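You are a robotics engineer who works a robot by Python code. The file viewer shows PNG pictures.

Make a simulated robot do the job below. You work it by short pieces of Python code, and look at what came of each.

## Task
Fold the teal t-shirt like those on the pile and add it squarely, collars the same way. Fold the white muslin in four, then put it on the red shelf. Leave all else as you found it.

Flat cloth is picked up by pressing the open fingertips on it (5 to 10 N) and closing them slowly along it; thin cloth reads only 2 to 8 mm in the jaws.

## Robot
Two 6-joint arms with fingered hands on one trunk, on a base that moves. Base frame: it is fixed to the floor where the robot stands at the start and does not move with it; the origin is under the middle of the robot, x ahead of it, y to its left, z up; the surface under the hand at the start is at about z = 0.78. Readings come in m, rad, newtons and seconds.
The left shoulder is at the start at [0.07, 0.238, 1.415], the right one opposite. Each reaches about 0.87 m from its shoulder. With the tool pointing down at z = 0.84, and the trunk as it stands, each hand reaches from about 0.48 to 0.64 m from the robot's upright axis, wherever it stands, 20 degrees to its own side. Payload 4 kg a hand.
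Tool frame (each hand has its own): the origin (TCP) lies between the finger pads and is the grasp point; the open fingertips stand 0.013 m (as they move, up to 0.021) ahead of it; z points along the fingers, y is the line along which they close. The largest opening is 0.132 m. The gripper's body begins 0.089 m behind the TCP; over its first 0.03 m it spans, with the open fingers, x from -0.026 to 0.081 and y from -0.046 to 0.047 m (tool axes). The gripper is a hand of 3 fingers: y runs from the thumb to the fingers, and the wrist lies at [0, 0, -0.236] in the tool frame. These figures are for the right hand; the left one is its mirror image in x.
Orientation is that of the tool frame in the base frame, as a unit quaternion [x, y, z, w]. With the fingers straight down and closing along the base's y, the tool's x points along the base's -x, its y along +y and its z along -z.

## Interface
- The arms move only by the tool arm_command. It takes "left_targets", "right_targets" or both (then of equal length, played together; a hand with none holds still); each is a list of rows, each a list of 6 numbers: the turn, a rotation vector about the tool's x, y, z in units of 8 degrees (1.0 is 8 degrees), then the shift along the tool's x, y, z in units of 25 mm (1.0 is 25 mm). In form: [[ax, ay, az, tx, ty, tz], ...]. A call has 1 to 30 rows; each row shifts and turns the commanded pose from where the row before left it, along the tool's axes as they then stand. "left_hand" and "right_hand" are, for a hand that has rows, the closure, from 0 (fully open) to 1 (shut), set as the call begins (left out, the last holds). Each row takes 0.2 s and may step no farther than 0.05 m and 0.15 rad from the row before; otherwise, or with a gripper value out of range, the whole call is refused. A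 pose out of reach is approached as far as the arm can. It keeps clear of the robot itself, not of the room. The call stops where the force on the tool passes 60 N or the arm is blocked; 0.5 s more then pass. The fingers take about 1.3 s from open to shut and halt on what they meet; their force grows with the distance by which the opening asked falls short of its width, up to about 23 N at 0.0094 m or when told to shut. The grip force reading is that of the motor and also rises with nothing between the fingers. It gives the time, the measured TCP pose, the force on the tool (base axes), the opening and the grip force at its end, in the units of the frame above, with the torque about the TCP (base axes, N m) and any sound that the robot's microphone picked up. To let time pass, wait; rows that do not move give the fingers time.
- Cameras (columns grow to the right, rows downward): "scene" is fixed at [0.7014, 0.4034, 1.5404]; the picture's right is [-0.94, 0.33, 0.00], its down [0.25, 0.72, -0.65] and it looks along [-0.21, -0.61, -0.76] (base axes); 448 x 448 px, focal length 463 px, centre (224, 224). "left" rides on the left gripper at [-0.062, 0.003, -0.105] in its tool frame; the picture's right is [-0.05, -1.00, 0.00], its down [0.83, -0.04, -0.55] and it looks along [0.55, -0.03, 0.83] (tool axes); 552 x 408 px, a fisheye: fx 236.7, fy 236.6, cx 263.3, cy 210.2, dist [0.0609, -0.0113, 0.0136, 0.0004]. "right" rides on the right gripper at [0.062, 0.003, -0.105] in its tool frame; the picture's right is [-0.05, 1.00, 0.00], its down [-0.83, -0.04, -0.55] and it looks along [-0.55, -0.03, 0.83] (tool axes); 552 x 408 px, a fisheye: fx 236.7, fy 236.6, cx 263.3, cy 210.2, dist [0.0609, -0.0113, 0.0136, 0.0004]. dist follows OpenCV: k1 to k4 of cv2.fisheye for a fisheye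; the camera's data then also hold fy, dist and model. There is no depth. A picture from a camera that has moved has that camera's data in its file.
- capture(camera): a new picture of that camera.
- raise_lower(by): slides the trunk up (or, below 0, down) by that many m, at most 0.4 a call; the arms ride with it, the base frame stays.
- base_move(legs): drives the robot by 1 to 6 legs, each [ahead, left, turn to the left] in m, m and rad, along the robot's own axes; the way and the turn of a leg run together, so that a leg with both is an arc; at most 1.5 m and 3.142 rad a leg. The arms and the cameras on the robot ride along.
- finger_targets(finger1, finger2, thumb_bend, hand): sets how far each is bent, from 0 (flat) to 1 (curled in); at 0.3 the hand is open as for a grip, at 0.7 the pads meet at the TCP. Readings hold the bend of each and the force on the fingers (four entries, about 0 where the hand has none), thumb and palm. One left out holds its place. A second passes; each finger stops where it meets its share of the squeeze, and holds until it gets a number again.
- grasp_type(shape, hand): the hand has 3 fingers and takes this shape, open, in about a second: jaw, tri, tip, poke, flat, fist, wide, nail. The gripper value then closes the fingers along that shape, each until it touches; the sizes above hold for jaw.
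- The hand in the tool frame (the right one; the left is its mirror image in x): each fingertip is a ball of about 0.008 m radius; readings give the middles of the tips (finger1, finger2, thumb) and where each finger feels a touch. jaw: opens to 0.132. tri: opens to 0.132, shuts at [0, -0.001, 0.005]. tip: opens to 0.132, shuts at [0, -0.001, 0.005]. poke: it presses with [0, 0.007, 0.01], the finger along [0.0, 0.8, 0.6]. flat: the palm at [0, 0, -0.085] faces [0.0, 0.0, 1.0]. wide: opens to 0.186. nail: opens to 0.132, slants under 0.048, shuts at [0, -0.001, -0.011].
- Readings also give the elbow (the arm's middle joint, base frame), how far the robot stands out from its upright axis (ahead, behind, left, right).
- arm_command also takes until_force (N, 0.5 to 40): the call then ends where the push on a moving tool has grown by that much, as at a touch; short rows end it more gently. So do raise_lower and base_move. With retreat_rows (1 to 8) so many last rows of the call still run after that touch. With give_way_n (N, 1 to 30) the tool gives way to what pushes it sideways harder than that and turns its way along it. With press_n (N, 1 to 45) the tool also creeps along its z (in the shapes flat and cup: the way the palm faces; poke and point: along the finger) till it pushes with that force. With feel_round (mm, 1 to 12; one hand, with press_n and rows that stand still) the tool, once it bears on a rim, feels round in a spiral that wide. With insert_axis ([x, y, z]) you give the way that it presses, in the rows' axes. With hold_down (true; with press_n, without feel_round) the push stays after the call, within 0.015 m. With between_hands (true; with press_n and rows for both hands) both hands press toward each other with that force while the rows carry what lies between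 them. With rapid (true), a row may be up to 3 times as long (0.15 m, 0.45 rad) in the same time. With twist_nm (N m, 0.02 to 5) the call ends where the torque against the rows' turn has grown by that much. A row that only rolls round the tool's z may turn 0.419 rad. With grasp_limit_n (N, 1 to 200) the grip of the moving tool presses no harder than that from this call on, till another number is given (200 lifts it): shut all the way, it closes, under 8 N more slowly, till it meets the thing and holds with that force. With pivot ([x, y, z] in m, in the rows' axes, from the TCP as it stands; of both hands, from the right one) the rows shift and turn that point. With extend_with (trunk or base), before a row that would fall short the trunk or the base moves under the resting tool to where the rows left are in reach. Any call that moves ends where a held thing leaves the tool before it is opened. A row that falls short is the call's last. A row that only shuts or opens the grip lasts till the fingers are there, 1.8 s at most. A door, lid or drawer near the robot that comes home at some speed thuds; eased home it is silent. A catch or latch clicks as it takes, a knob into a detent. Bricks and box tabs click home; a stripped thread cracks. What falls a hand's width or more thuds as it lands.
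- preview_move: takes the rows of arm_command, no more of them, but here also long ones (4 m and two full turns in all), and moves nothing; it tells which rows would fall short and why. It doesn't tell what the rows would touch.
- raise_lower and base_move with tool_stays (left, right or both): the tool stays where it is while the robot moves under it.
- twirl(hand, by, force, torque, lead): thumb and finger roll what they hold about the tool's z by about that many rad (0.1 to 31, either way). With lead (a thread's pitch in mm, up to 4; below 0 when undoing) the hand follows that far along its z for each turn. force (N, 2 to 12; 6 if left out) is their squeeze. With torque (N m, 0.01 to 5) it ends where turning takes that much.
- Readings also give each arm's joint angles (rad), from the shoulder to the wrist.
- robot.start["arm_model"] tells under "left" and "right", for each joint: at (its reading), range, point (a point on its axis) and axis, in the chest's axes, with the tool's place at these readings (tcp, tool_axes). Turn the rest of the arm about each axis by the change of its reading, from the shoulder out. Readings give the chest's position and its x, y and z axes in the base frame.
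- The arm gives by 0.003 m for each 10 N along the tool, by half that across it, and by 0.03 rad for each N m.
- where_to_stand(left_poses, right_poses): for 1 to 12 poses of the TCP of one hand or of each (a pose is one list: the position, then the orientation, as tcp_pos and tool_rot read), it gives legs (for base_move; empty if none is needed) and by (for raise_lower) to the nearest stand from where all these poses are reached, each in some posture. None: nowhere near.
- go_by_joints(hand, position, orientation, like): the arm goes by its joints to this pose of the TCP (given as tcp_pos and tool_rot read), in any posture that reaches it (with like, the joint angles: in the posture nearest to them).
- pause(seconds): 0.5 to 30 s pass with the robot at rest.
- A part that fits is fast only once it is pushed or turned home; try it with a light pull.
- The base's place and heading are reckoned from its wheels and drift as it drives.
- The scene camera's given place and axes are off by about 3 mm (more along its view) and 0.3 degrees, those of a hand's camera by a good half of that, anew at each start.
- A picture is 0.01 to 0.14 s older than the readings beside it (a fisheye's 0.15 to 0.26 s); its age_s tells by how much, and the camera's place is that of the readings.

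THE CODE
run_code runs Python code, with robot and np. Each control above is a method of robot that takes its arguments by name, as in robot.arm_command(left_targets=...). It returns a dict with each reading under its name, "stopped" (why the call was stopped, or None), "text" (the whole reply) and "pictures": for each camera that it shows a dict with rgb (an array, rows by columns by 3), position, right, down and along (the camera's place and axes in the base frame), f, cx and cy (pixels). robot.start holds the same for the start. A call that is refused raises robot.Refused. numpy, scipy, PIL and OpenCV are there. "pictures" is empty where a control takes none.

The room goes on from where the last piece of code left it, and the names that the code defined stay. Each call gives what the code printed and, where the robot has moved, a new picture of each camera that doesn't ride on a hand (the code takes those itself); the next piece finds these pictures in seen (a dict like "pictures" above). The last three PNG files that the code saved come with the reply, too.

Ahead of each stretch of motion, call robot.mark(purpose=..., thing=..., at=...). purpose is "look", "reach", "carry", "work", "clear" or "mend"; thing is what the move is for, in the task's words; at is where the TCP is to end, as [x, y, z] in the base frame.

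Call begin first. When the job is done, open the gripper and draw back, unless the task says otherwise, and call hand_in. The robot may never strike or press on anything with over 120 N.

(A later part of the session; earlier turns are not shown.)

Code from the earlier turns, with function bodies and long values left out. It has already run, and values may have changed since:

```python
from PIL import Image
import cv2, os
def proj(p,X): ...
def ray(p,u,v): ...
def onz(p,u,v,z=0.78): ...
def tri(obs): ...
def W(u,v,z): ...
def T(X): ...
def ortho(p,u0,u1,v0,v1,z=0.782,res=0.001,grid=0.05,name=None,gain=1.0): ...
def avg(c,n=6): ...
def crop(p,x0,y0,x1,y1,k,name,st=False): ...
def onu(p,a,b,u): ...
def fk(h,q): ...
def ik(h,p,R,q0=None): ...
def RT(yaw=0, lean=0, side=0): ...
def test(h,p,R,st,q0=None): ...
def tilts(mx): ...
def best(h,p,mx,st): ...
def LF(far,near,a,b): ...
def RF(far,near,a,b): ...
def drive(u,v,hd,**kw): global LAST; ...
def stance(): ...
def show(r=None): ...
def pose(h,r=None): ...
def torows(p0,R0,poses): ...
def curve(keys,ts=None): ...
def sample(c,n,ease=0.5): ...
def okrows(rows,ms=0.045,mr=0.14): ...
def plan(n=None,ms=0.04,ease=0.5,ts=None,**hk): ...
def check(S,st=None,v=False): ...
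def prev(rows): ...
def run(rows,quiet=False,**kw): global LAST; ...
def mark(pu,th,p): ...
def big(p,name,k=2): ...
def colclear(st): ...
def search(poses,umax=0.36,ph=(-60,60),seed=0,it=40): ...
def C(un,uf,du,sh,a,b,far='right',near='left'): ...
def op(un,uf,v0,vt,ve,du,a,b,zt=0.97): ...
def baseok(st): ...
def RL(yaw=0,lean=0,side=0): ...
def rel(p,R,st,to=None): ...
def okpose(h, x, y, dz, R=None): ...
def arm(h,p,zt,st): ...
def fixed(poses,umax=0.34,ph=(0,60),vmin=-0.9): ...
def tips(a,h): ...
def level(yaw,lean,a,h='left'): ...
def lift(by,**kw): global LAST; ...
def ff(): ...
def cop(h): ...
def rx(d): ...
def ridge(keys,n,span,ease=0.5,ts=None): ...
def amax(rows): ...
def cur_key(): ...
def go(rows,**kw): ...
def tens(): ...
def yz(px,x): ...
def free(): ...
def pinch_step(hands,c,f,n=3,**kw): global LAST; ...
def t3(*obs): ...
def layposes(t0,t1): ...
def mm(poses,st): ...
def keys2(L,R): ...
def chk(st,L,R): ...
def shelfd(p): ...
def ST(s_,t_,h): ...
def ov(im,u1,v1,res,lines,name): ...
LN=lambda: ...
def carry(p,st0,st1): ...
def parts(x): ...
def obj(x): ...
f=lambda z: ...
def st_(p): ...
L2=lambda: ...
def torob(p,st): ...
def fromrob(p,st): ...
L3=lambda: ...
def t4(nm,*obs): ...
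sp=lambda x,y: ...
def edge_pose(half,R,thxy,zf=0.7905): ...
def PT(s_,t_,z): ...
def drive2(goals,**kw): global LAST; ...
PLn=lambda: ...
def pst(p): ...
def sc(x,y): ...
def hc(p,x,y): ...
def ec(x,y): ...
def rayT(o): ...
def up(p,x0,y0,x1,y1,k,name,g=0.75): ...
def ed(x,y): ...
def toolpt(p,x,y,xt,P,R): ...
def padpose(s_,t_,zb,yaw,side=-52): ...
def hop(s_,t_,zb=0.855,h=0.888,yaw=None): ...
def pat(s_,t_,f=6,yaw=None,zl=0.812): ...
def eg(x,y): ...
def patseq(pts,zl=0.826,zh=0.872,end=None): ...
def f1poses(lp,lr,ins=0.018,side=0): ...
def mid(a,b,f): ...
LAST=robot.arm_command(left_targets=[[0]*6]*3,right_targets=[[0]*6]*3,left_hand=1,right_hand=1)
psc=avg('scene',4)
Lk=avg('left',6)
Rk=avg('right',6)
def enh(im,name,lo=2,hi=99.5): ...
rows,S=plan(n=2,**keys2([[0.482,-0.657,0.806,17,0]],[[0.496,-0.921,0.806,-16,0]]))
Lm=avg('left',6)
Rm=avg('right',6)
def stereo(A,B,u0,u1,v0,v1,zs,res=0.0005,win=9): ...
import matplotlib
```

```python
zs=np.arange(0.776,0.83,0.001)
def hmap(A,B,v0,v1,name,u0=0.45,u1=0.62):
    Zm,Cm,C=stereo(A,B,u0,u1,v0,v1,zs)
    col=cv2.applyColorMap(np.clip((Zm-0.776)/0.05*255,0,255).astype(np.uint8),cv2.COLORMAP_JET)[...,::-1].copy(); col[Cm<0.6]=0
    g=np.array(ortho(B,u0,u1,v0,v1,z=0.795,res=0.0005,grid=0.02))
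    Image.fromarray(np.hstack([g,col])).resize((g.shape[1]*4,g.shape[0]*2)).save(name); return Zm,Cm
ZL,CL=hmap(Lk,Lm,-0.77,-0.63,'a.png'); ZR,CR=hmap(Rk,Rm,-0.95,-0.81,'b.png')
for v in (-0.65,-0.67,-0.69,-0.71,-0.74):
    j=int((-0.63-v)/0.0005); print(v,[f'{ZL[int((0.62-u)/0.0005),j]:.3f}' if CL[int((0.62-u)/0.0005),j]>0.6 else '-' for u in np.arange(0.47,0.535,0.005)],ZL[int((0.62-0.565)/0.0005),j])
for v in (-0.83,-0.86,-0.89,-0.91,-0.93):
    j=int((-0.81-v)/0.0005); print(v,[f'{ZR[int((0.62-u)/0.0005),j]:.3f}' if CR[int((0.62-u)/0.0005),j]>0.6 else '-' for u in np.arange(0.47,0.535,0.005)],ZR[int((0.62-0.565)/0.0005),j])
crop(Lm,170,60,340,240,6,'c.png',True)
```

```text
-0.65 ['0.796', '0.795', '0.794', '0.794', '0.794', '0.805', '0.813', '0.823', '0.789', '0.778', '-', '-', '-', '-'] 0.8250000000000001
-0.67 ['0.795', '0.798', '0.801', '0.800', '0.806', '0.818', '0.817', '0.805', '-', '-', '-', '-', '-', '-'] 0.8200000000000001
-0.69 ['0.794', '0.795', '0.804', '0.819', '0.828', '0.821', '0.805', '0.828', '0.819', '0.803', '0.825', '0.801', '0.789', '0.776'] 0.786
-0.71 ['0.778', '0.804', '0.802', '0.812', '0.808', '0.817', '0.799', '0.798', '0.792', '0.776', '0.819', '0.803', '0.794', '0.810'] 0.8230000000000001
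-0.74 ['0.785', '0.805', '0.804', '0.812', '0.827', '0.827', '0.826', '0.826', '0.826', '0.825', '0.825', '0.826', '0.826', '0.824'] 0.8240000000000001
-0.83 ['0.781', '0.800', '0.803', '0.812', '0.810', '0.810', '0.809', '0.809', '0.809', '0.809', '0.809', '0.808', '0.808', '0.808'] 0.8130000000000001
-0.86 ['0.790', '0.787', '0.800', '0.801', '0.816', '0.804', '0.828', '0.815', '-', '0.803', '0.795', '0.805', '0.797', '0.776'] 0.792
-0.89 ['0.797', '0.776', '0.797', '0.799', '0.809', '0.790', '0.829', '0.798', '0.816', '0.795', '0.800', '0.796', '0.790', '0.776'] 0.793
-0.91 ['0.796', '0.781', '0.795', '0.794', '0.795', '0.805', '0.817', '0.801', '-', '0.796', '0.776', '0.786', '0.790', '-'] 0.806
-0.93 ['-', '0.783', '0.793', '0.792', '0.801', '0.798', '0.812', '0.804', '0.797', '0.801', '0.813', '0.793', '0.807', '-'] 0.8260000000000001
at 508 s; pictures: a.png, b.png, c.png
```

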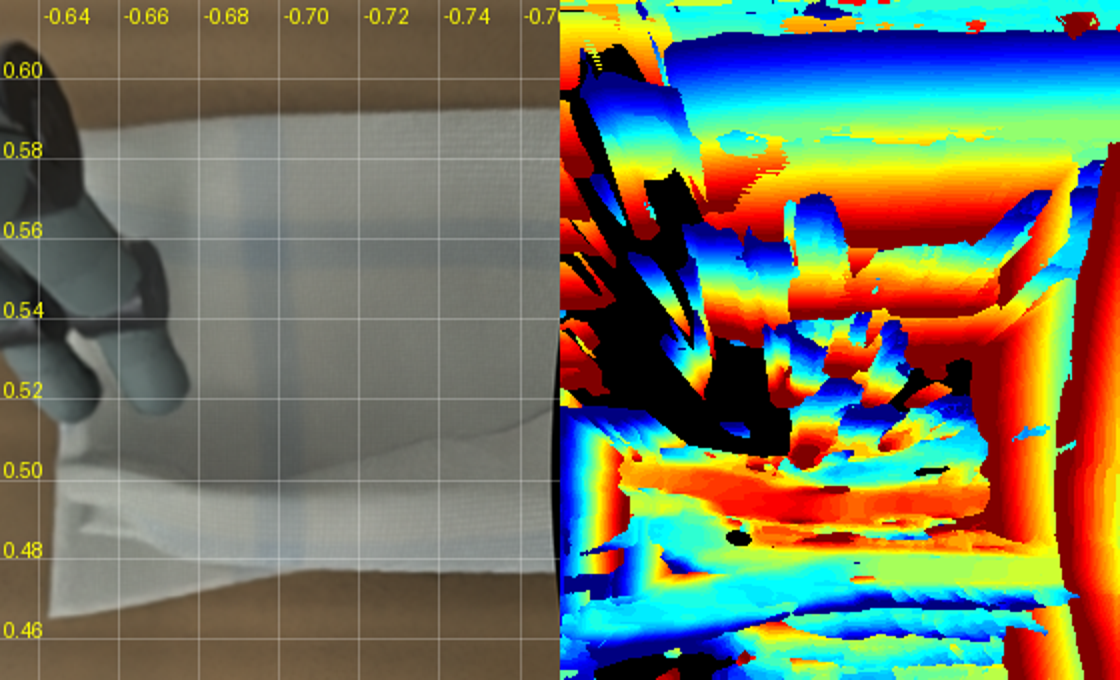

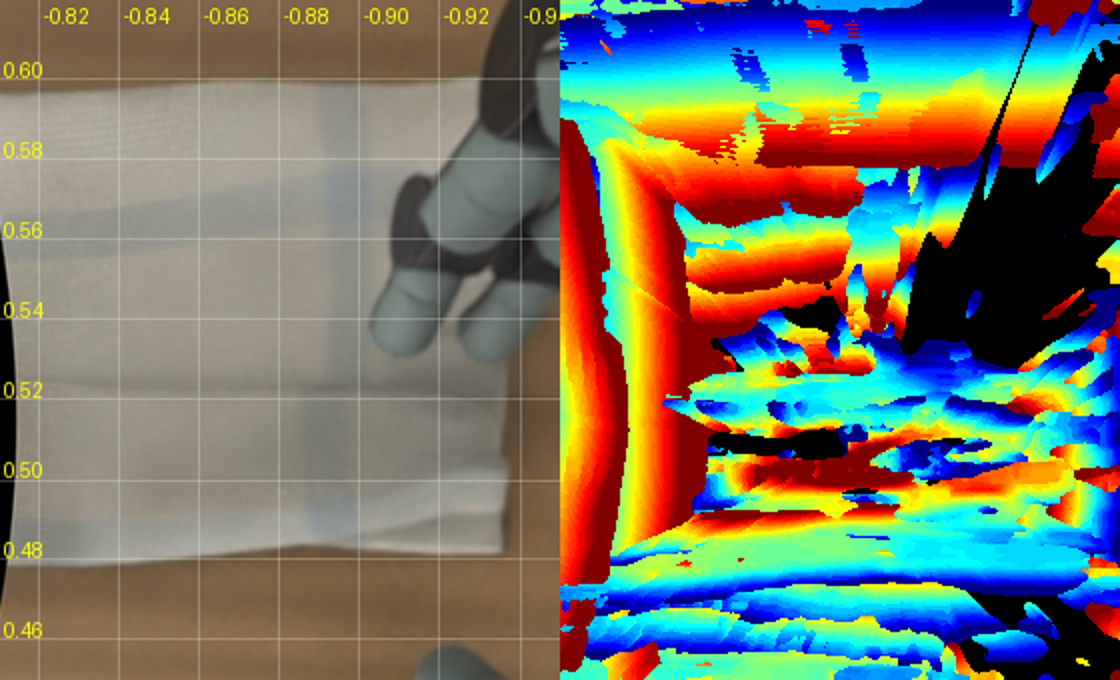

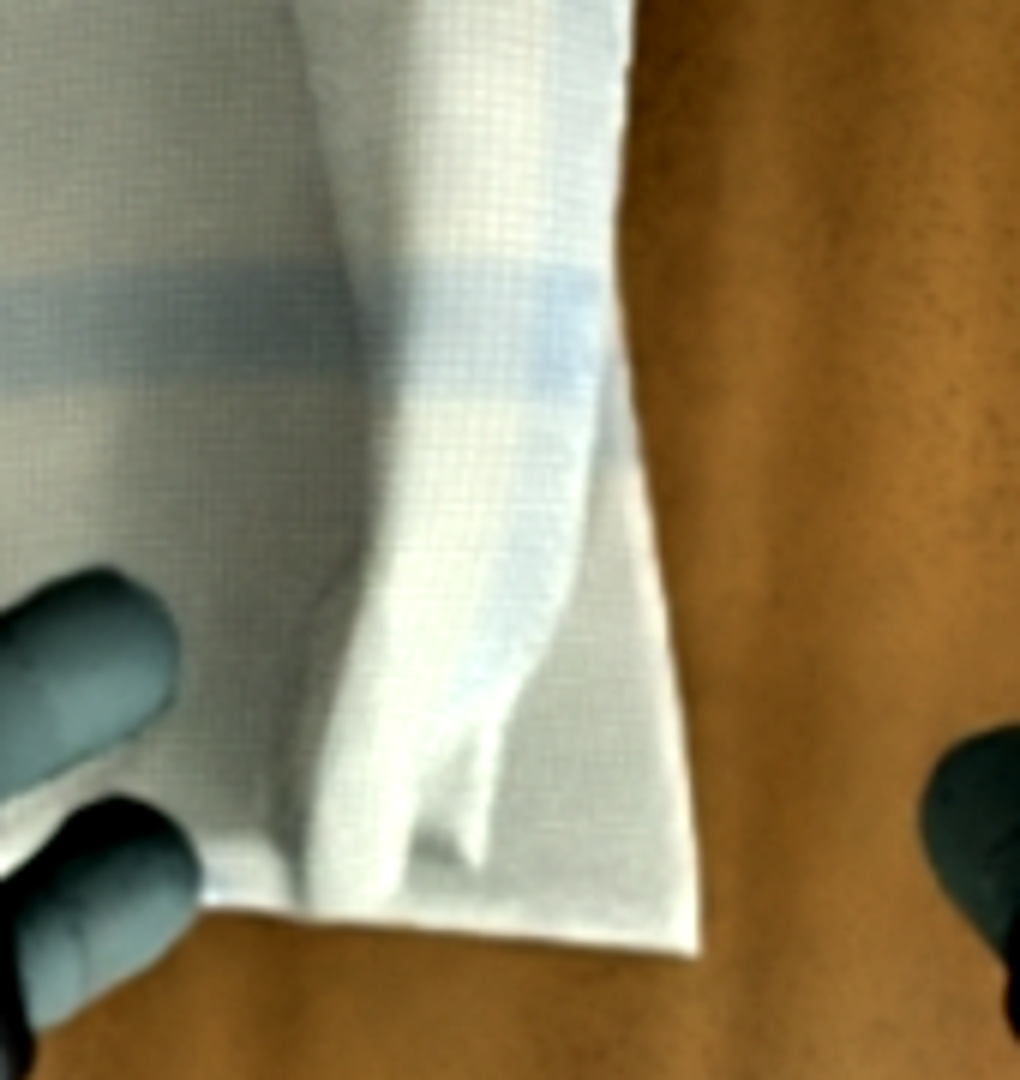

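```python
mark('mend','white muslin',(0.458,-0.917,0.806))
rows,S=plan(n=6,**keys2([[0.446,-0.661,0.806,18.5,0]],[[0.458,-0.917,0.806,-17,0]])); check(S)
go(rows)
Lm=avg('left',4); Rm=avg('right',4); big(Lm,'a.png'); big(Rm,'b.png'); psc=avg('scene',4); crop(psc,200,0,300,80,10,'c.png')
```

```text
left n 6 min margin -0.001 reach 0.204 q1 -0.17 q5 1.57 shelf wrist 0.395 elbow 0.708
right n 6 min margin 0.010 reach 0.196 q1 -0.13 q5 1.59 shelf wrist 0.592 elbow 0.826
Traceback (most recent call last):
  File "code212", line 4, in <module>
    go(rows)
    ~~^^^^^^
  File "code41", line 4, in go
    assert t.startswith('every'),t[:500]
           ~~~~~~~~~~~~^^^^^^^^^
AssertionError: left hand would fall short: row 5, 6 (row 5: the arm would meet the robot's body; short by 0.006 m and 0.0 rad; the last pose is in reach with the trunk moved by 0.05 m; with extend_with the robot looks for a place from which the rows are in reach)
left fingertips at the last pose, as now bent (base frame): [[0.184, -0.811, 0.804], [0.193, -0.79, 0.797], [0.113, -0.767, 0.801]]
right fingertips at the last pose, as now bent (base frame): [[0.106, -1.027, 0.804], [0.097, -1.048, 0.797], [0.025, -
at 508 s; pictures: scene
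```

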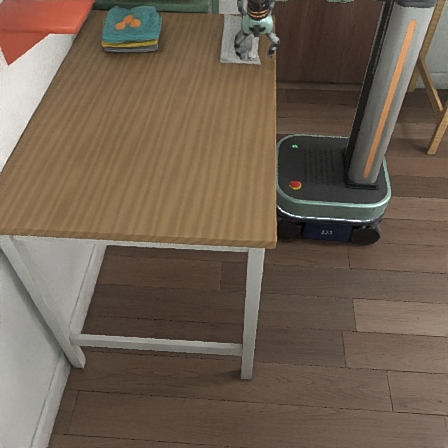

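```python
rows,S=plan(n=6,**keys2([[0.446,-0.657,0.806,20,-3]],[[0.458,-0.919,0.806,-17,-3]])); check(S)
go(rows); ff()
Lm=avg('left',4); Rm=avg('right',4); big(Lm,'a.png'); big(Rm,'b.png'); psc=avg('scene',4); crop(psc,200,0,300,80,10,'c.png')
```

```text
left n 6 min margin 0.003 reach 0.203 q1 -0.16 q5 1.60 shelf wrist 0.393 elbow 0.707
right n 6 min margin 0.013 reach 0.195 q1 -0.12 q5 1.62 shelf wrist 0.591 elbow 0.825
t 509.5 stopped None stance [ 0.1518 -0.7832  1.3781  0.0817]
  left [ 0.4454 -0.6566  0.8054] F [-0.2, 0.2, -0.7] w 0.066 g 0.0 q [-0.35 -0.13  0.    1.89  0.22 -1.6  -0.05]
  right [ 0.4572 -0.9191  0.8059] F [2.9, -2.3, 0.3] w 0.066 g 0.2 q [-0.32 -0.12  0.    1.87  0.18 -1.61 -0.04]
  left fingers [0.1, 0.0, 0.1, 0.0, 0.0, 0.0] tips [[-0.0119, 0.0409, 0.0054], [0.0115, 0.0412, 0.0052], [0.0, -0.0419, 0.0043]] tipz [0.8023 0.7946 0.8034]
  right fingers [0.0, 0.1, 0.1, 0.0, 0.1, 0.0] tips [[0.0118, 0.0408, 0.0048], [-0.0132, 0.0409, 0.005], [0.0002, -0.042, 0.0036]] tipz [0.8029 0.7953 0.8045]
at 510 s; pictures: scene, a.png, b.png, c.png
```

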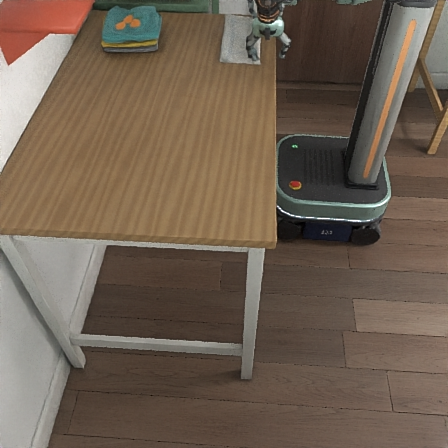

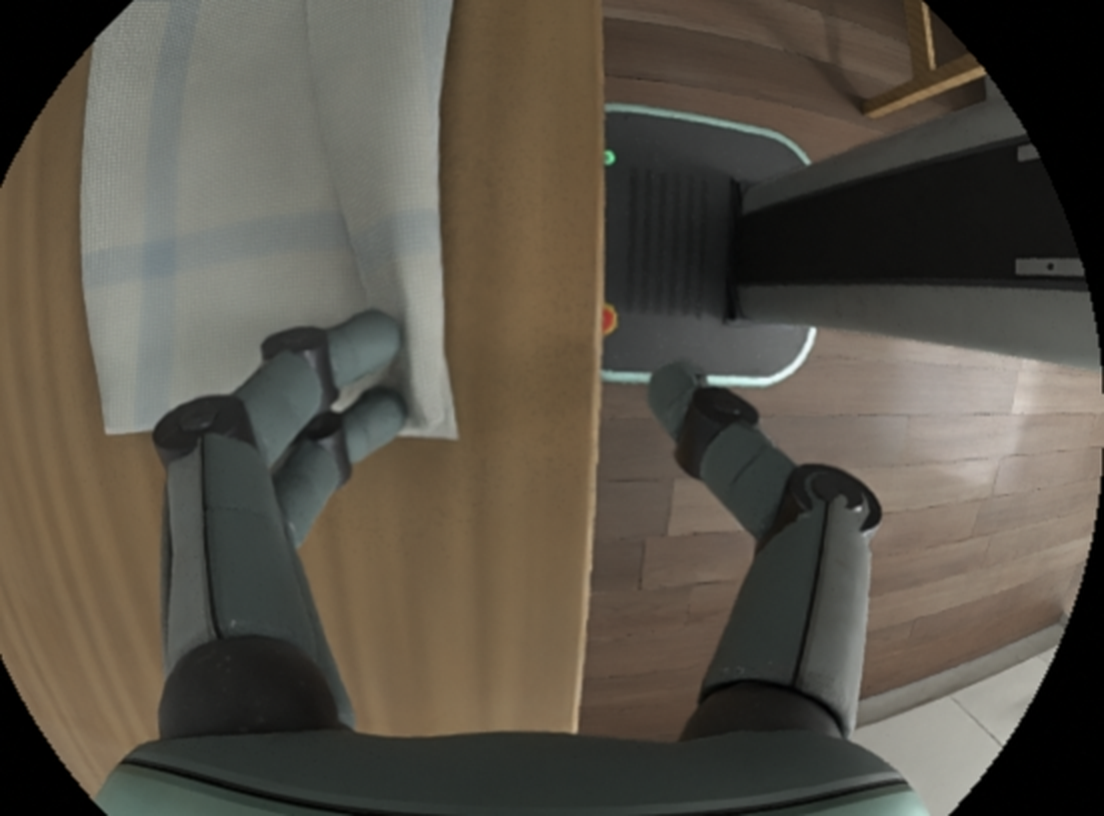

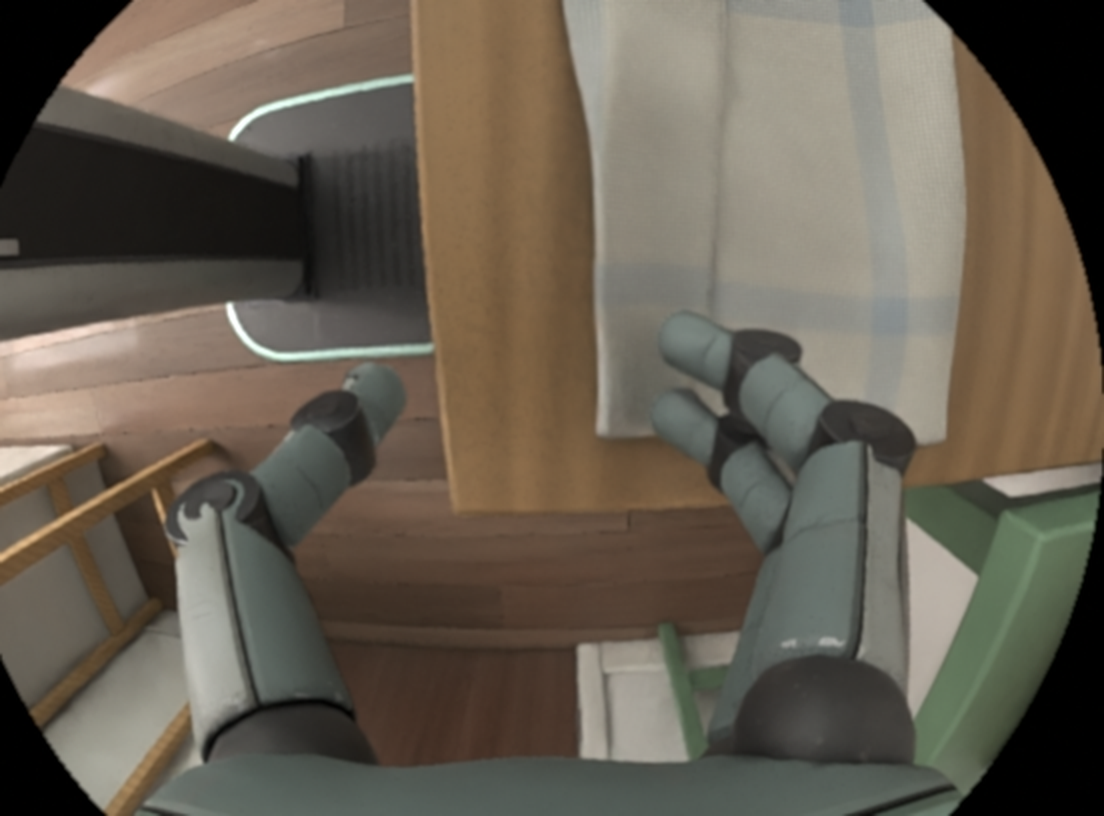

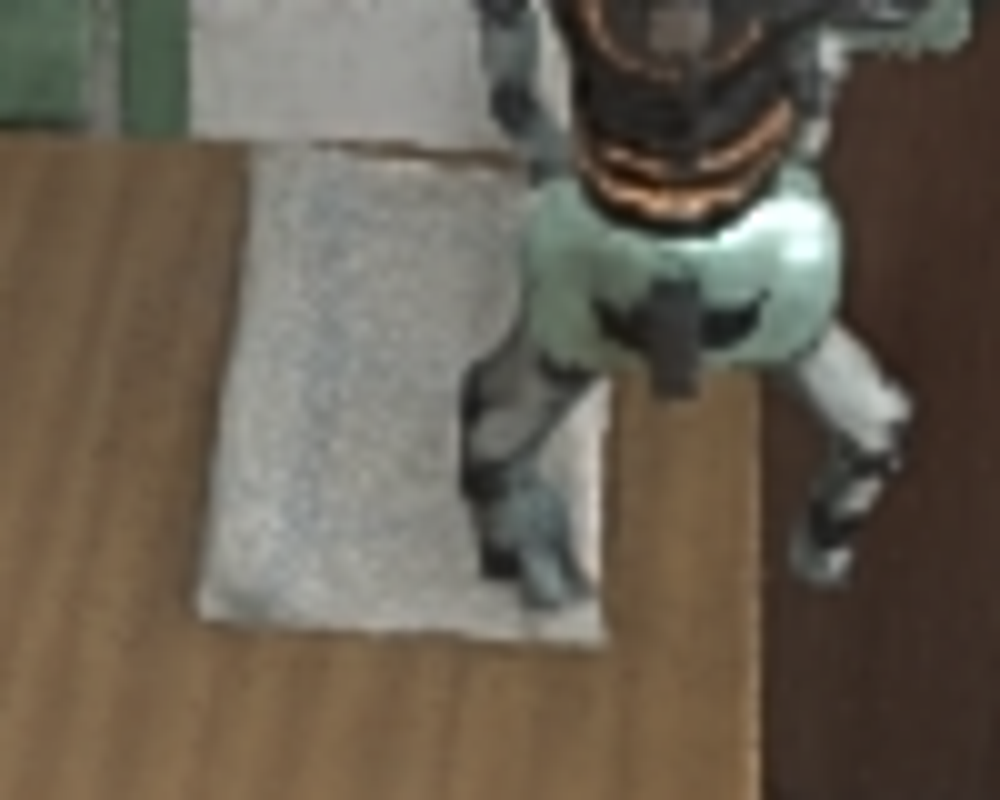

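```python
Lm=avg('left',8); Rm=avg('right',8)
crop(Lm,140,110,260,235,8,'a.png',True); crop(Rm,270,110,390,235,8,'b.png',True)
```

```text
at 510 s; pictures: a.png, b.png
```

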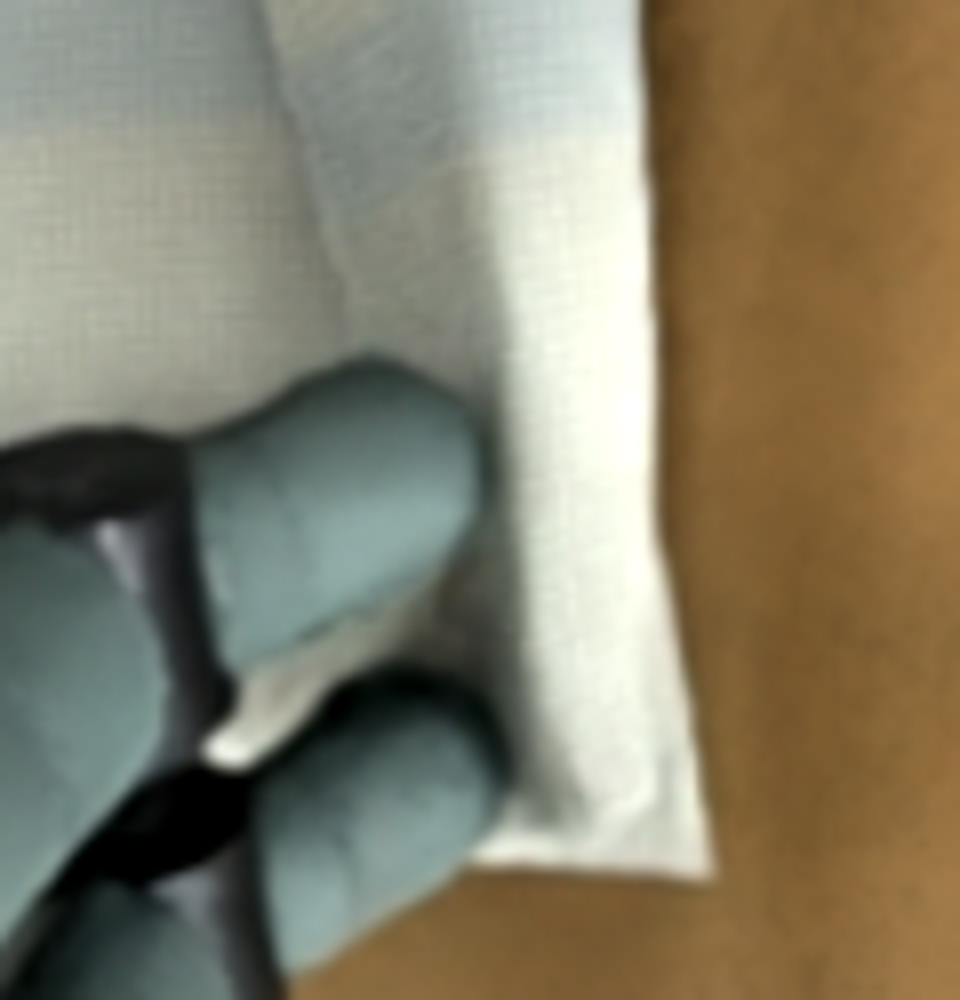

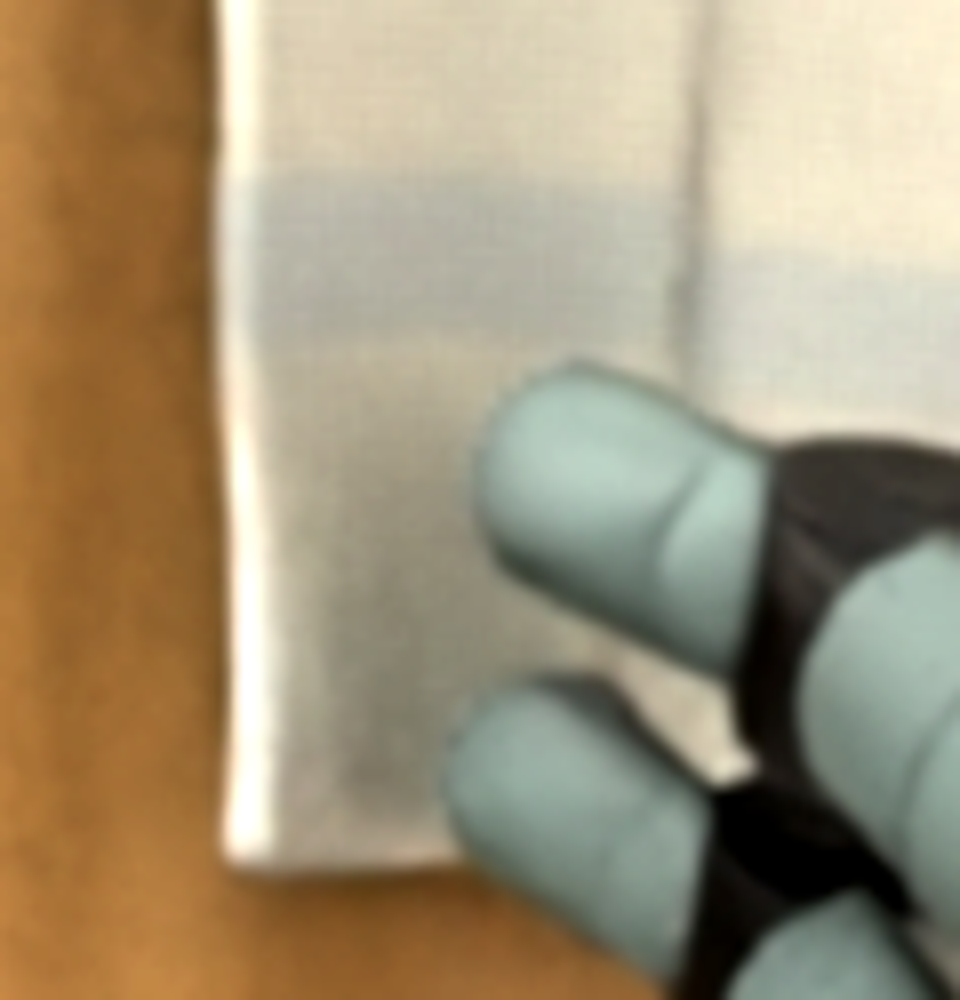

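```python
def tips(h):
    P,R=pose(h); return [P+R@np.array(t) for t in LAST[h+'_fingertips']] if h+'_fingertips' in LAST else None
print([k for k in LAST.keys()])
def kp(half,R,fu,v,zlow):
    "TCP so that the fingers' middle is at u=fu, TCP at v, lower finger ball centre at zlow"
    f=[R@np.array([x,half,0.005]) for x in (0.012,-0.012)]
    return np.array([fu-(f[0][0]+f[1][0])/2,v,zlow-min(f[0][2],f[1][2])])
mark('mend','white muslin',(0.484,-0.919,0.80))
for c,half,du,sd,n in ((0.7,0.028,0.002,4,3),(0.85,0.018,0.004,6,3)):
    Rl,Rr=RL(-90,19,sd),RL(-90,-16,sd)
    rows,S=plan(n=n,ease=0,left=[(kp(half,Rl,0.4864-du,-0.657,0.7945),Rl)],right=[(kp(half,Rr,0.498-du,-0.919,0.7945),Rr)]); check(S)
    go(rows,left_hand=c,right_hand=c); ff()
Lm=avg('left',4); Rm=avg('right',4); crop(Lm,190,110,340,235,7,'a.png',True); crop(Rm,190,110,340,235,7,'b.png',True)
```

```text
['stopped', 'text', 'clock', 'left_tcp_pos', 'left_tool_rot', 'left_force', 'left_moment', 'left_width', 'left_grip_force', 'left_shape', 'left_bend', 'left_finger forces', 'left_fingertips', 'left_joint angles', 'left_elbow', 'right_tcp_pos', 'right_tool_rot', 'right_force', 'right_moment', 'right_width', 'right_grip_force', 'right_shape', 'right_bend', 'right_finger forces', 'right_fingertips', 'right_joint angles', 'right_elbow', "left joints allow a turn about the tool's z of", "right joints allow a turn about the tool's z of", 'trunk travel left (down, up)', 'robot x, y, heading', 'stands out', 'chest position', 'chest axes', 'pictures']
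left n 3 min margin 0.005 reach 0.215 q1 -0.15 q5 1.56 shelf wrist 0.419 elbow 0.732
right n 3 min margin 0.008 reach 0.212 q1 -0.14 q5 1.57 shelf wrist 0.613 elbow 0.850
t 510.7 stopped None stance [ 0.1518 -0.7832  1.3781  0.0817]
  left [ 0.456  -0.6572  0.8015] F [0.0, 0.1, -0.3] w 0.0381 g 0.1 q [-0.41 -0.14  0.    1.92  0.21 -1.45 -0.07]
  right [ 0.468  -0.9189  0.8011] F [2.4, -2.3, 0.3] w 0.0381 g 0.0 q [-0.37 -0.15  0.    1.9   0.14 -1.47 -0.06]
  left fingers [0.1, 0.0, 0.0, 0.0, 0.0, 0.0] tips [[-0.0117, 0.0276, 0.0061], [0.0121, 0.0281, 0.0058], [0.0002, -0.0292, 0.0031]] tipz [0.8014 0.7939 0.7966]
  right fingers [0.0, 0.0, 0.1, 0.1, 0.1, 0.0] tips [[0.0119, 0.0275, 0.0053], [-0.0118, 0.0271, 0.0057], [0.0004, -0.0281, 0.0044]] tipz [0.8011 0.7942 0.7951]
left n 3 min margin 0.005 reach 0.219 q1 -0.15 q5 1.44 shelf wrist 0.432 elbow 0.744
right n 3 min margin 0.007 reach 0.216 q1 -0.14 q5 1.46 shelf wrist 0.618 elbow 0.856
t 511.8 stopped None stance [ 0.1518 -0.7832  1.3781  0.0817]
  left [ 0.4641 -0.6565  0.8009] F [-0.2, 0.1, -0.2] w 0.0189 g 0.1 q [-0.41 -0.15  0.    1.91  0.2  -1.41 -0.06]
  right [ 0.4759 -0.9191  0.8008] F [2.4, -2.0, 0.4] w 0.0211 g 0.1 q [-0.37 -0.14  0.    1.9   0.15 -1.43 -0.06]
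  left fingers [0.0, 0.0, 0.0, 0.1, 0.0, 0.0] tips [[-0.0124, 0.0185, 0.0061], [0.0124, 0.0177, 0.0056], [-0.0007, -0.0183, 0.0037]] tipz [0.801  0.7933 0.7959]
  right fingers [0.0, 0.0, 0.0, 0.1, 0.1, 0.0] tips [[0.0121, 0.0182, 0.0047], [-0.0122, 0.0167, 0.0047], [0.0, -0.0172, 0.0032]] tipz [0.8015 0.7946 0.796 ]
at 512 s; pictures: scene, a.png, b.png
```

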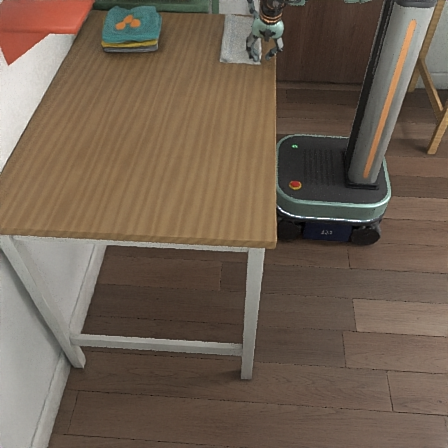

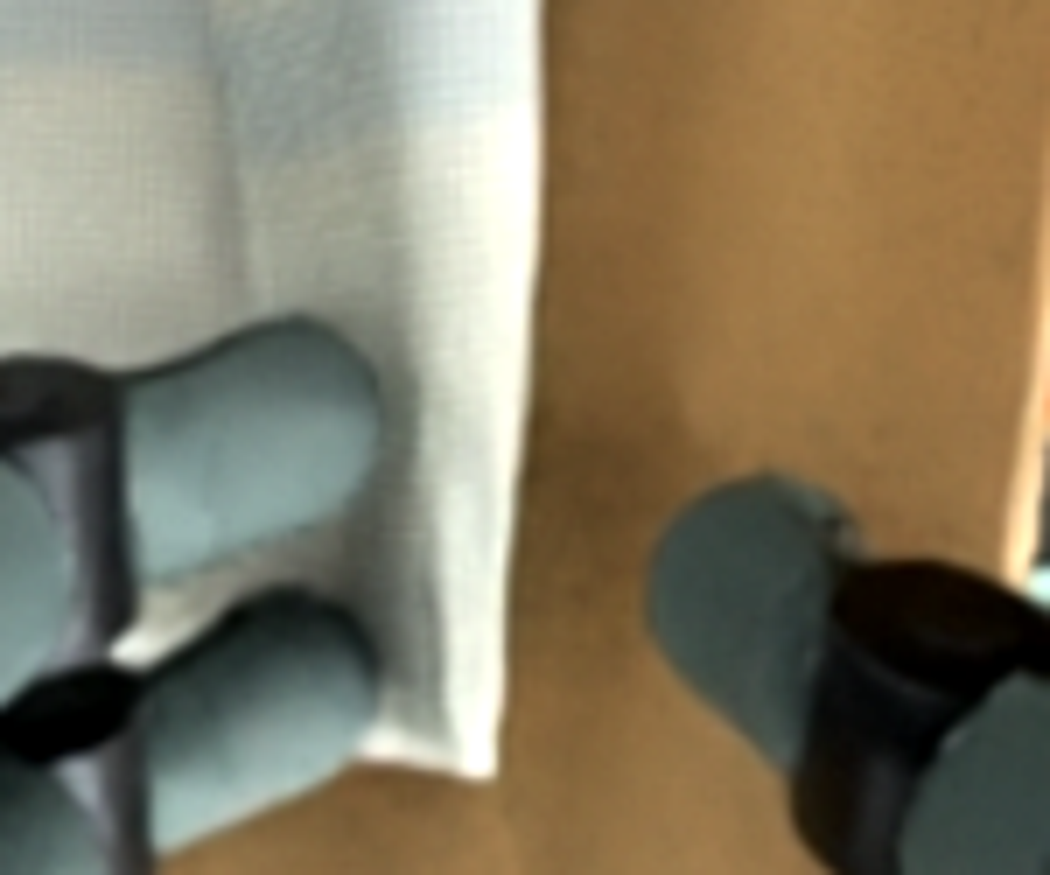

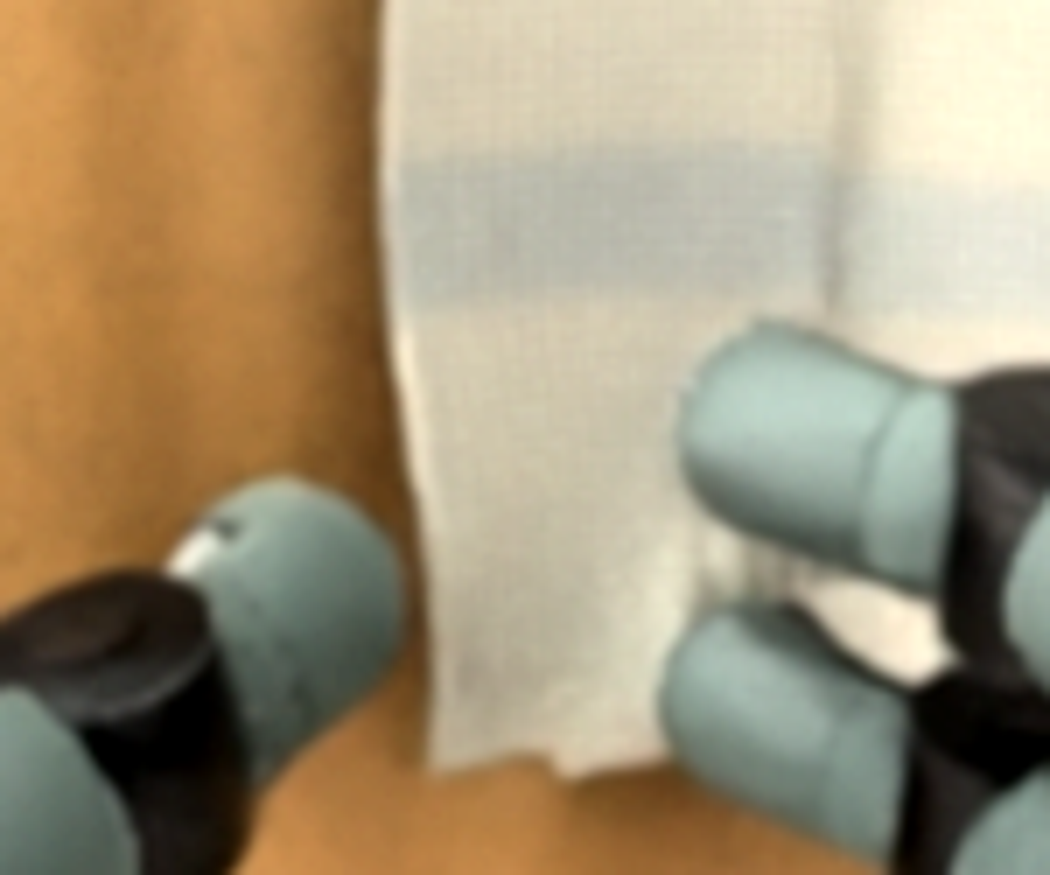

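```python
Rl,Rr=RL(-90,19,6),RL(-90,-16,6)
rows,S=plan(n=2,ease=0,left=[(kp(0.008,Rl,0.480,-0.657,0.7935),Rl)],right=[(kp(0.008,Rr,0.492,-0.919,0.7945),Rr)])
rows={h:r+[[0]*6]*3 for h,r in rows.items()}
go(rows,left_hand=1,right_hand=1); ff()
Lm=avg('left',4); Rm=avg('right',4); crop(Lm,190,110,340,235,7,'a.png',True); crop(Rm,190,110,340,235,7,'b.png',True)
```

```text
t 513.4 stopped None stance [ 0.1518 -0.7832  1.3781  0.0817]
  left [ 0.4715 -0.6571  0.8019] F [-0.5, -0.2, 0.1] w 0.0 g 13.9 q [-0.39 -0.14  0.    1.9   0.2  -1.42 -0.07]
  right [ 0.4836 -0.9187  0.8016] F [2.7, -2.0, 0.5] w 0.0 g 14.1 q [-0.35 -0.14  0.    1.88  0.15 -1.44 -0.06]
  left fingers [0.0, 0.1, 0.0, 0.0, 0.0, 0.1] tips [[-0.0125, 0.0032, 0.0063], [0.0121, 0.0033, 0.0057], [-0.0009, -0.0068, 0.0054]] tipz [0.8004 0.7929 0.7964]
  right fingers [0.0, 0.0, 0.0, 0.0, 0.1, 0.1] tips [[0.011, 0.0027, 0.0053], [-0.0115, 0.0007, 0.0051], [-0.0004, -0.0016, 0.0041]] tipz [0.7999 0.7936 0.7974]
at 514 s; pictures: scene, a.png, b.png
```

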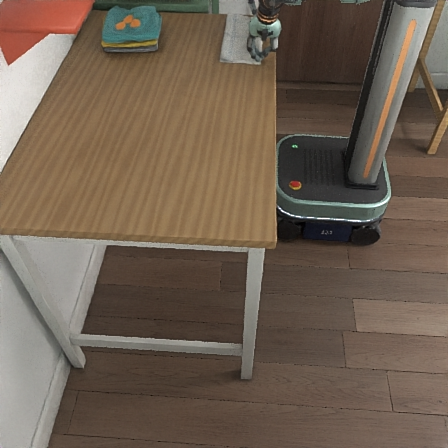

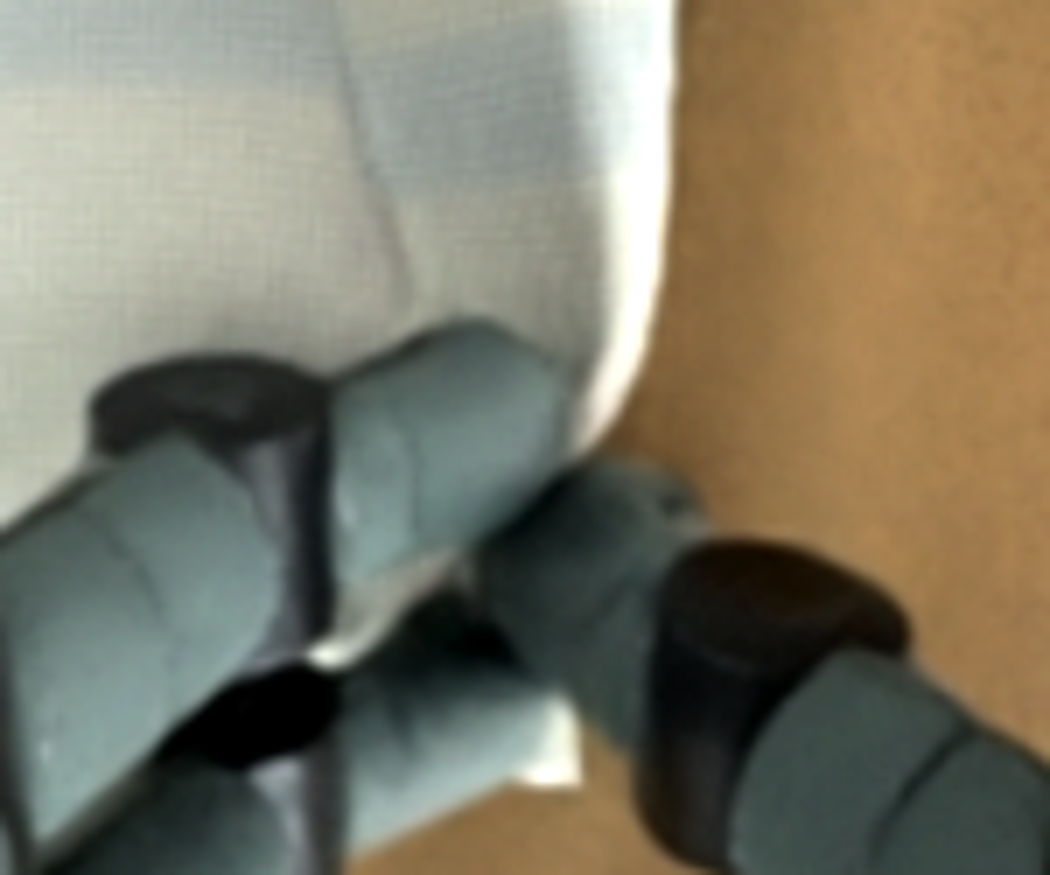

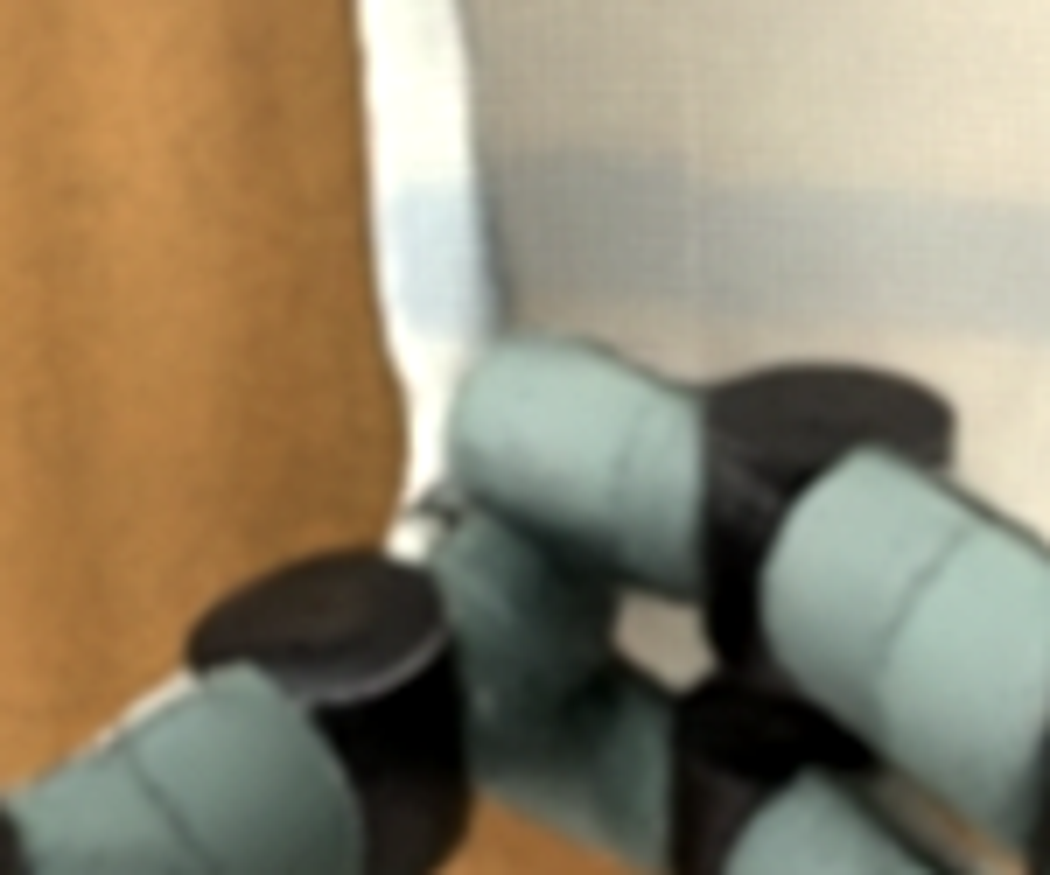

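```python
rows,S=plan(n=3,**keys2([[0.476,-0.657,0.828,19,4]],[[0.488,-0.919,0.828,-16,4]])); check(S)
go(rows); ff()
Lm=avg('left',4); Rm=avg('right',4); big(Lm,'a.png'); big(Rm,'b.png'); psc=avg('scene',4); crop(psc,200,0,300,80,10,'c.png')
```

```text
left n 3 min margin 0.003 reach 0.220 q1 -0.16 q5 1.55 shelf wrist 0.412 elbow 0.728
right n 3 min margin 0.005 reach 0.216 q1 -0.15 q5 1.57 shelf wrist 0.605 elbow 0.840
t 514.7 stopped None stance [ 0.1518 -0.7832  1.3781  0.0817]
  left [ 0.4758 -0.6577  0.8276] F [-0.2, -0.1, -0.7] w 0.0 g 13.8 q [-0.36 -0.16  0.    1.96  0.19 -1.54 -0.05]
  right [ 0.4877 -0.9197  0.8281] F [2.8, -2.3, -0.1] w 0.0 g 13.7 q [-0.32 -0.15  0.    1.94  0.13 -1.57 -0.04]
  left fingers [0.1, 0.0, 0.0, 0.1, 0.1, 0.0] tips [[-0.0125, 0.0032, 0.0063], [0.0116, 0.0022, 0.0064], [-0.0009, -0.0068, 0.0054]] tipz [0.826  0.8179 0.8223]
  right fingers [0.1, 0.1, 0.0, 0.0, 0.1, 0.0] tips [[0.0119, 0.0013, 0.0056], [-0.0124, 0.0003, 0.0056], [-0.0003, -0.0006, 0.0033]] tipz [0.8261 0.8193 0.8248]
at 515 s; pictures: scene, a.png, b.png, c.png
```

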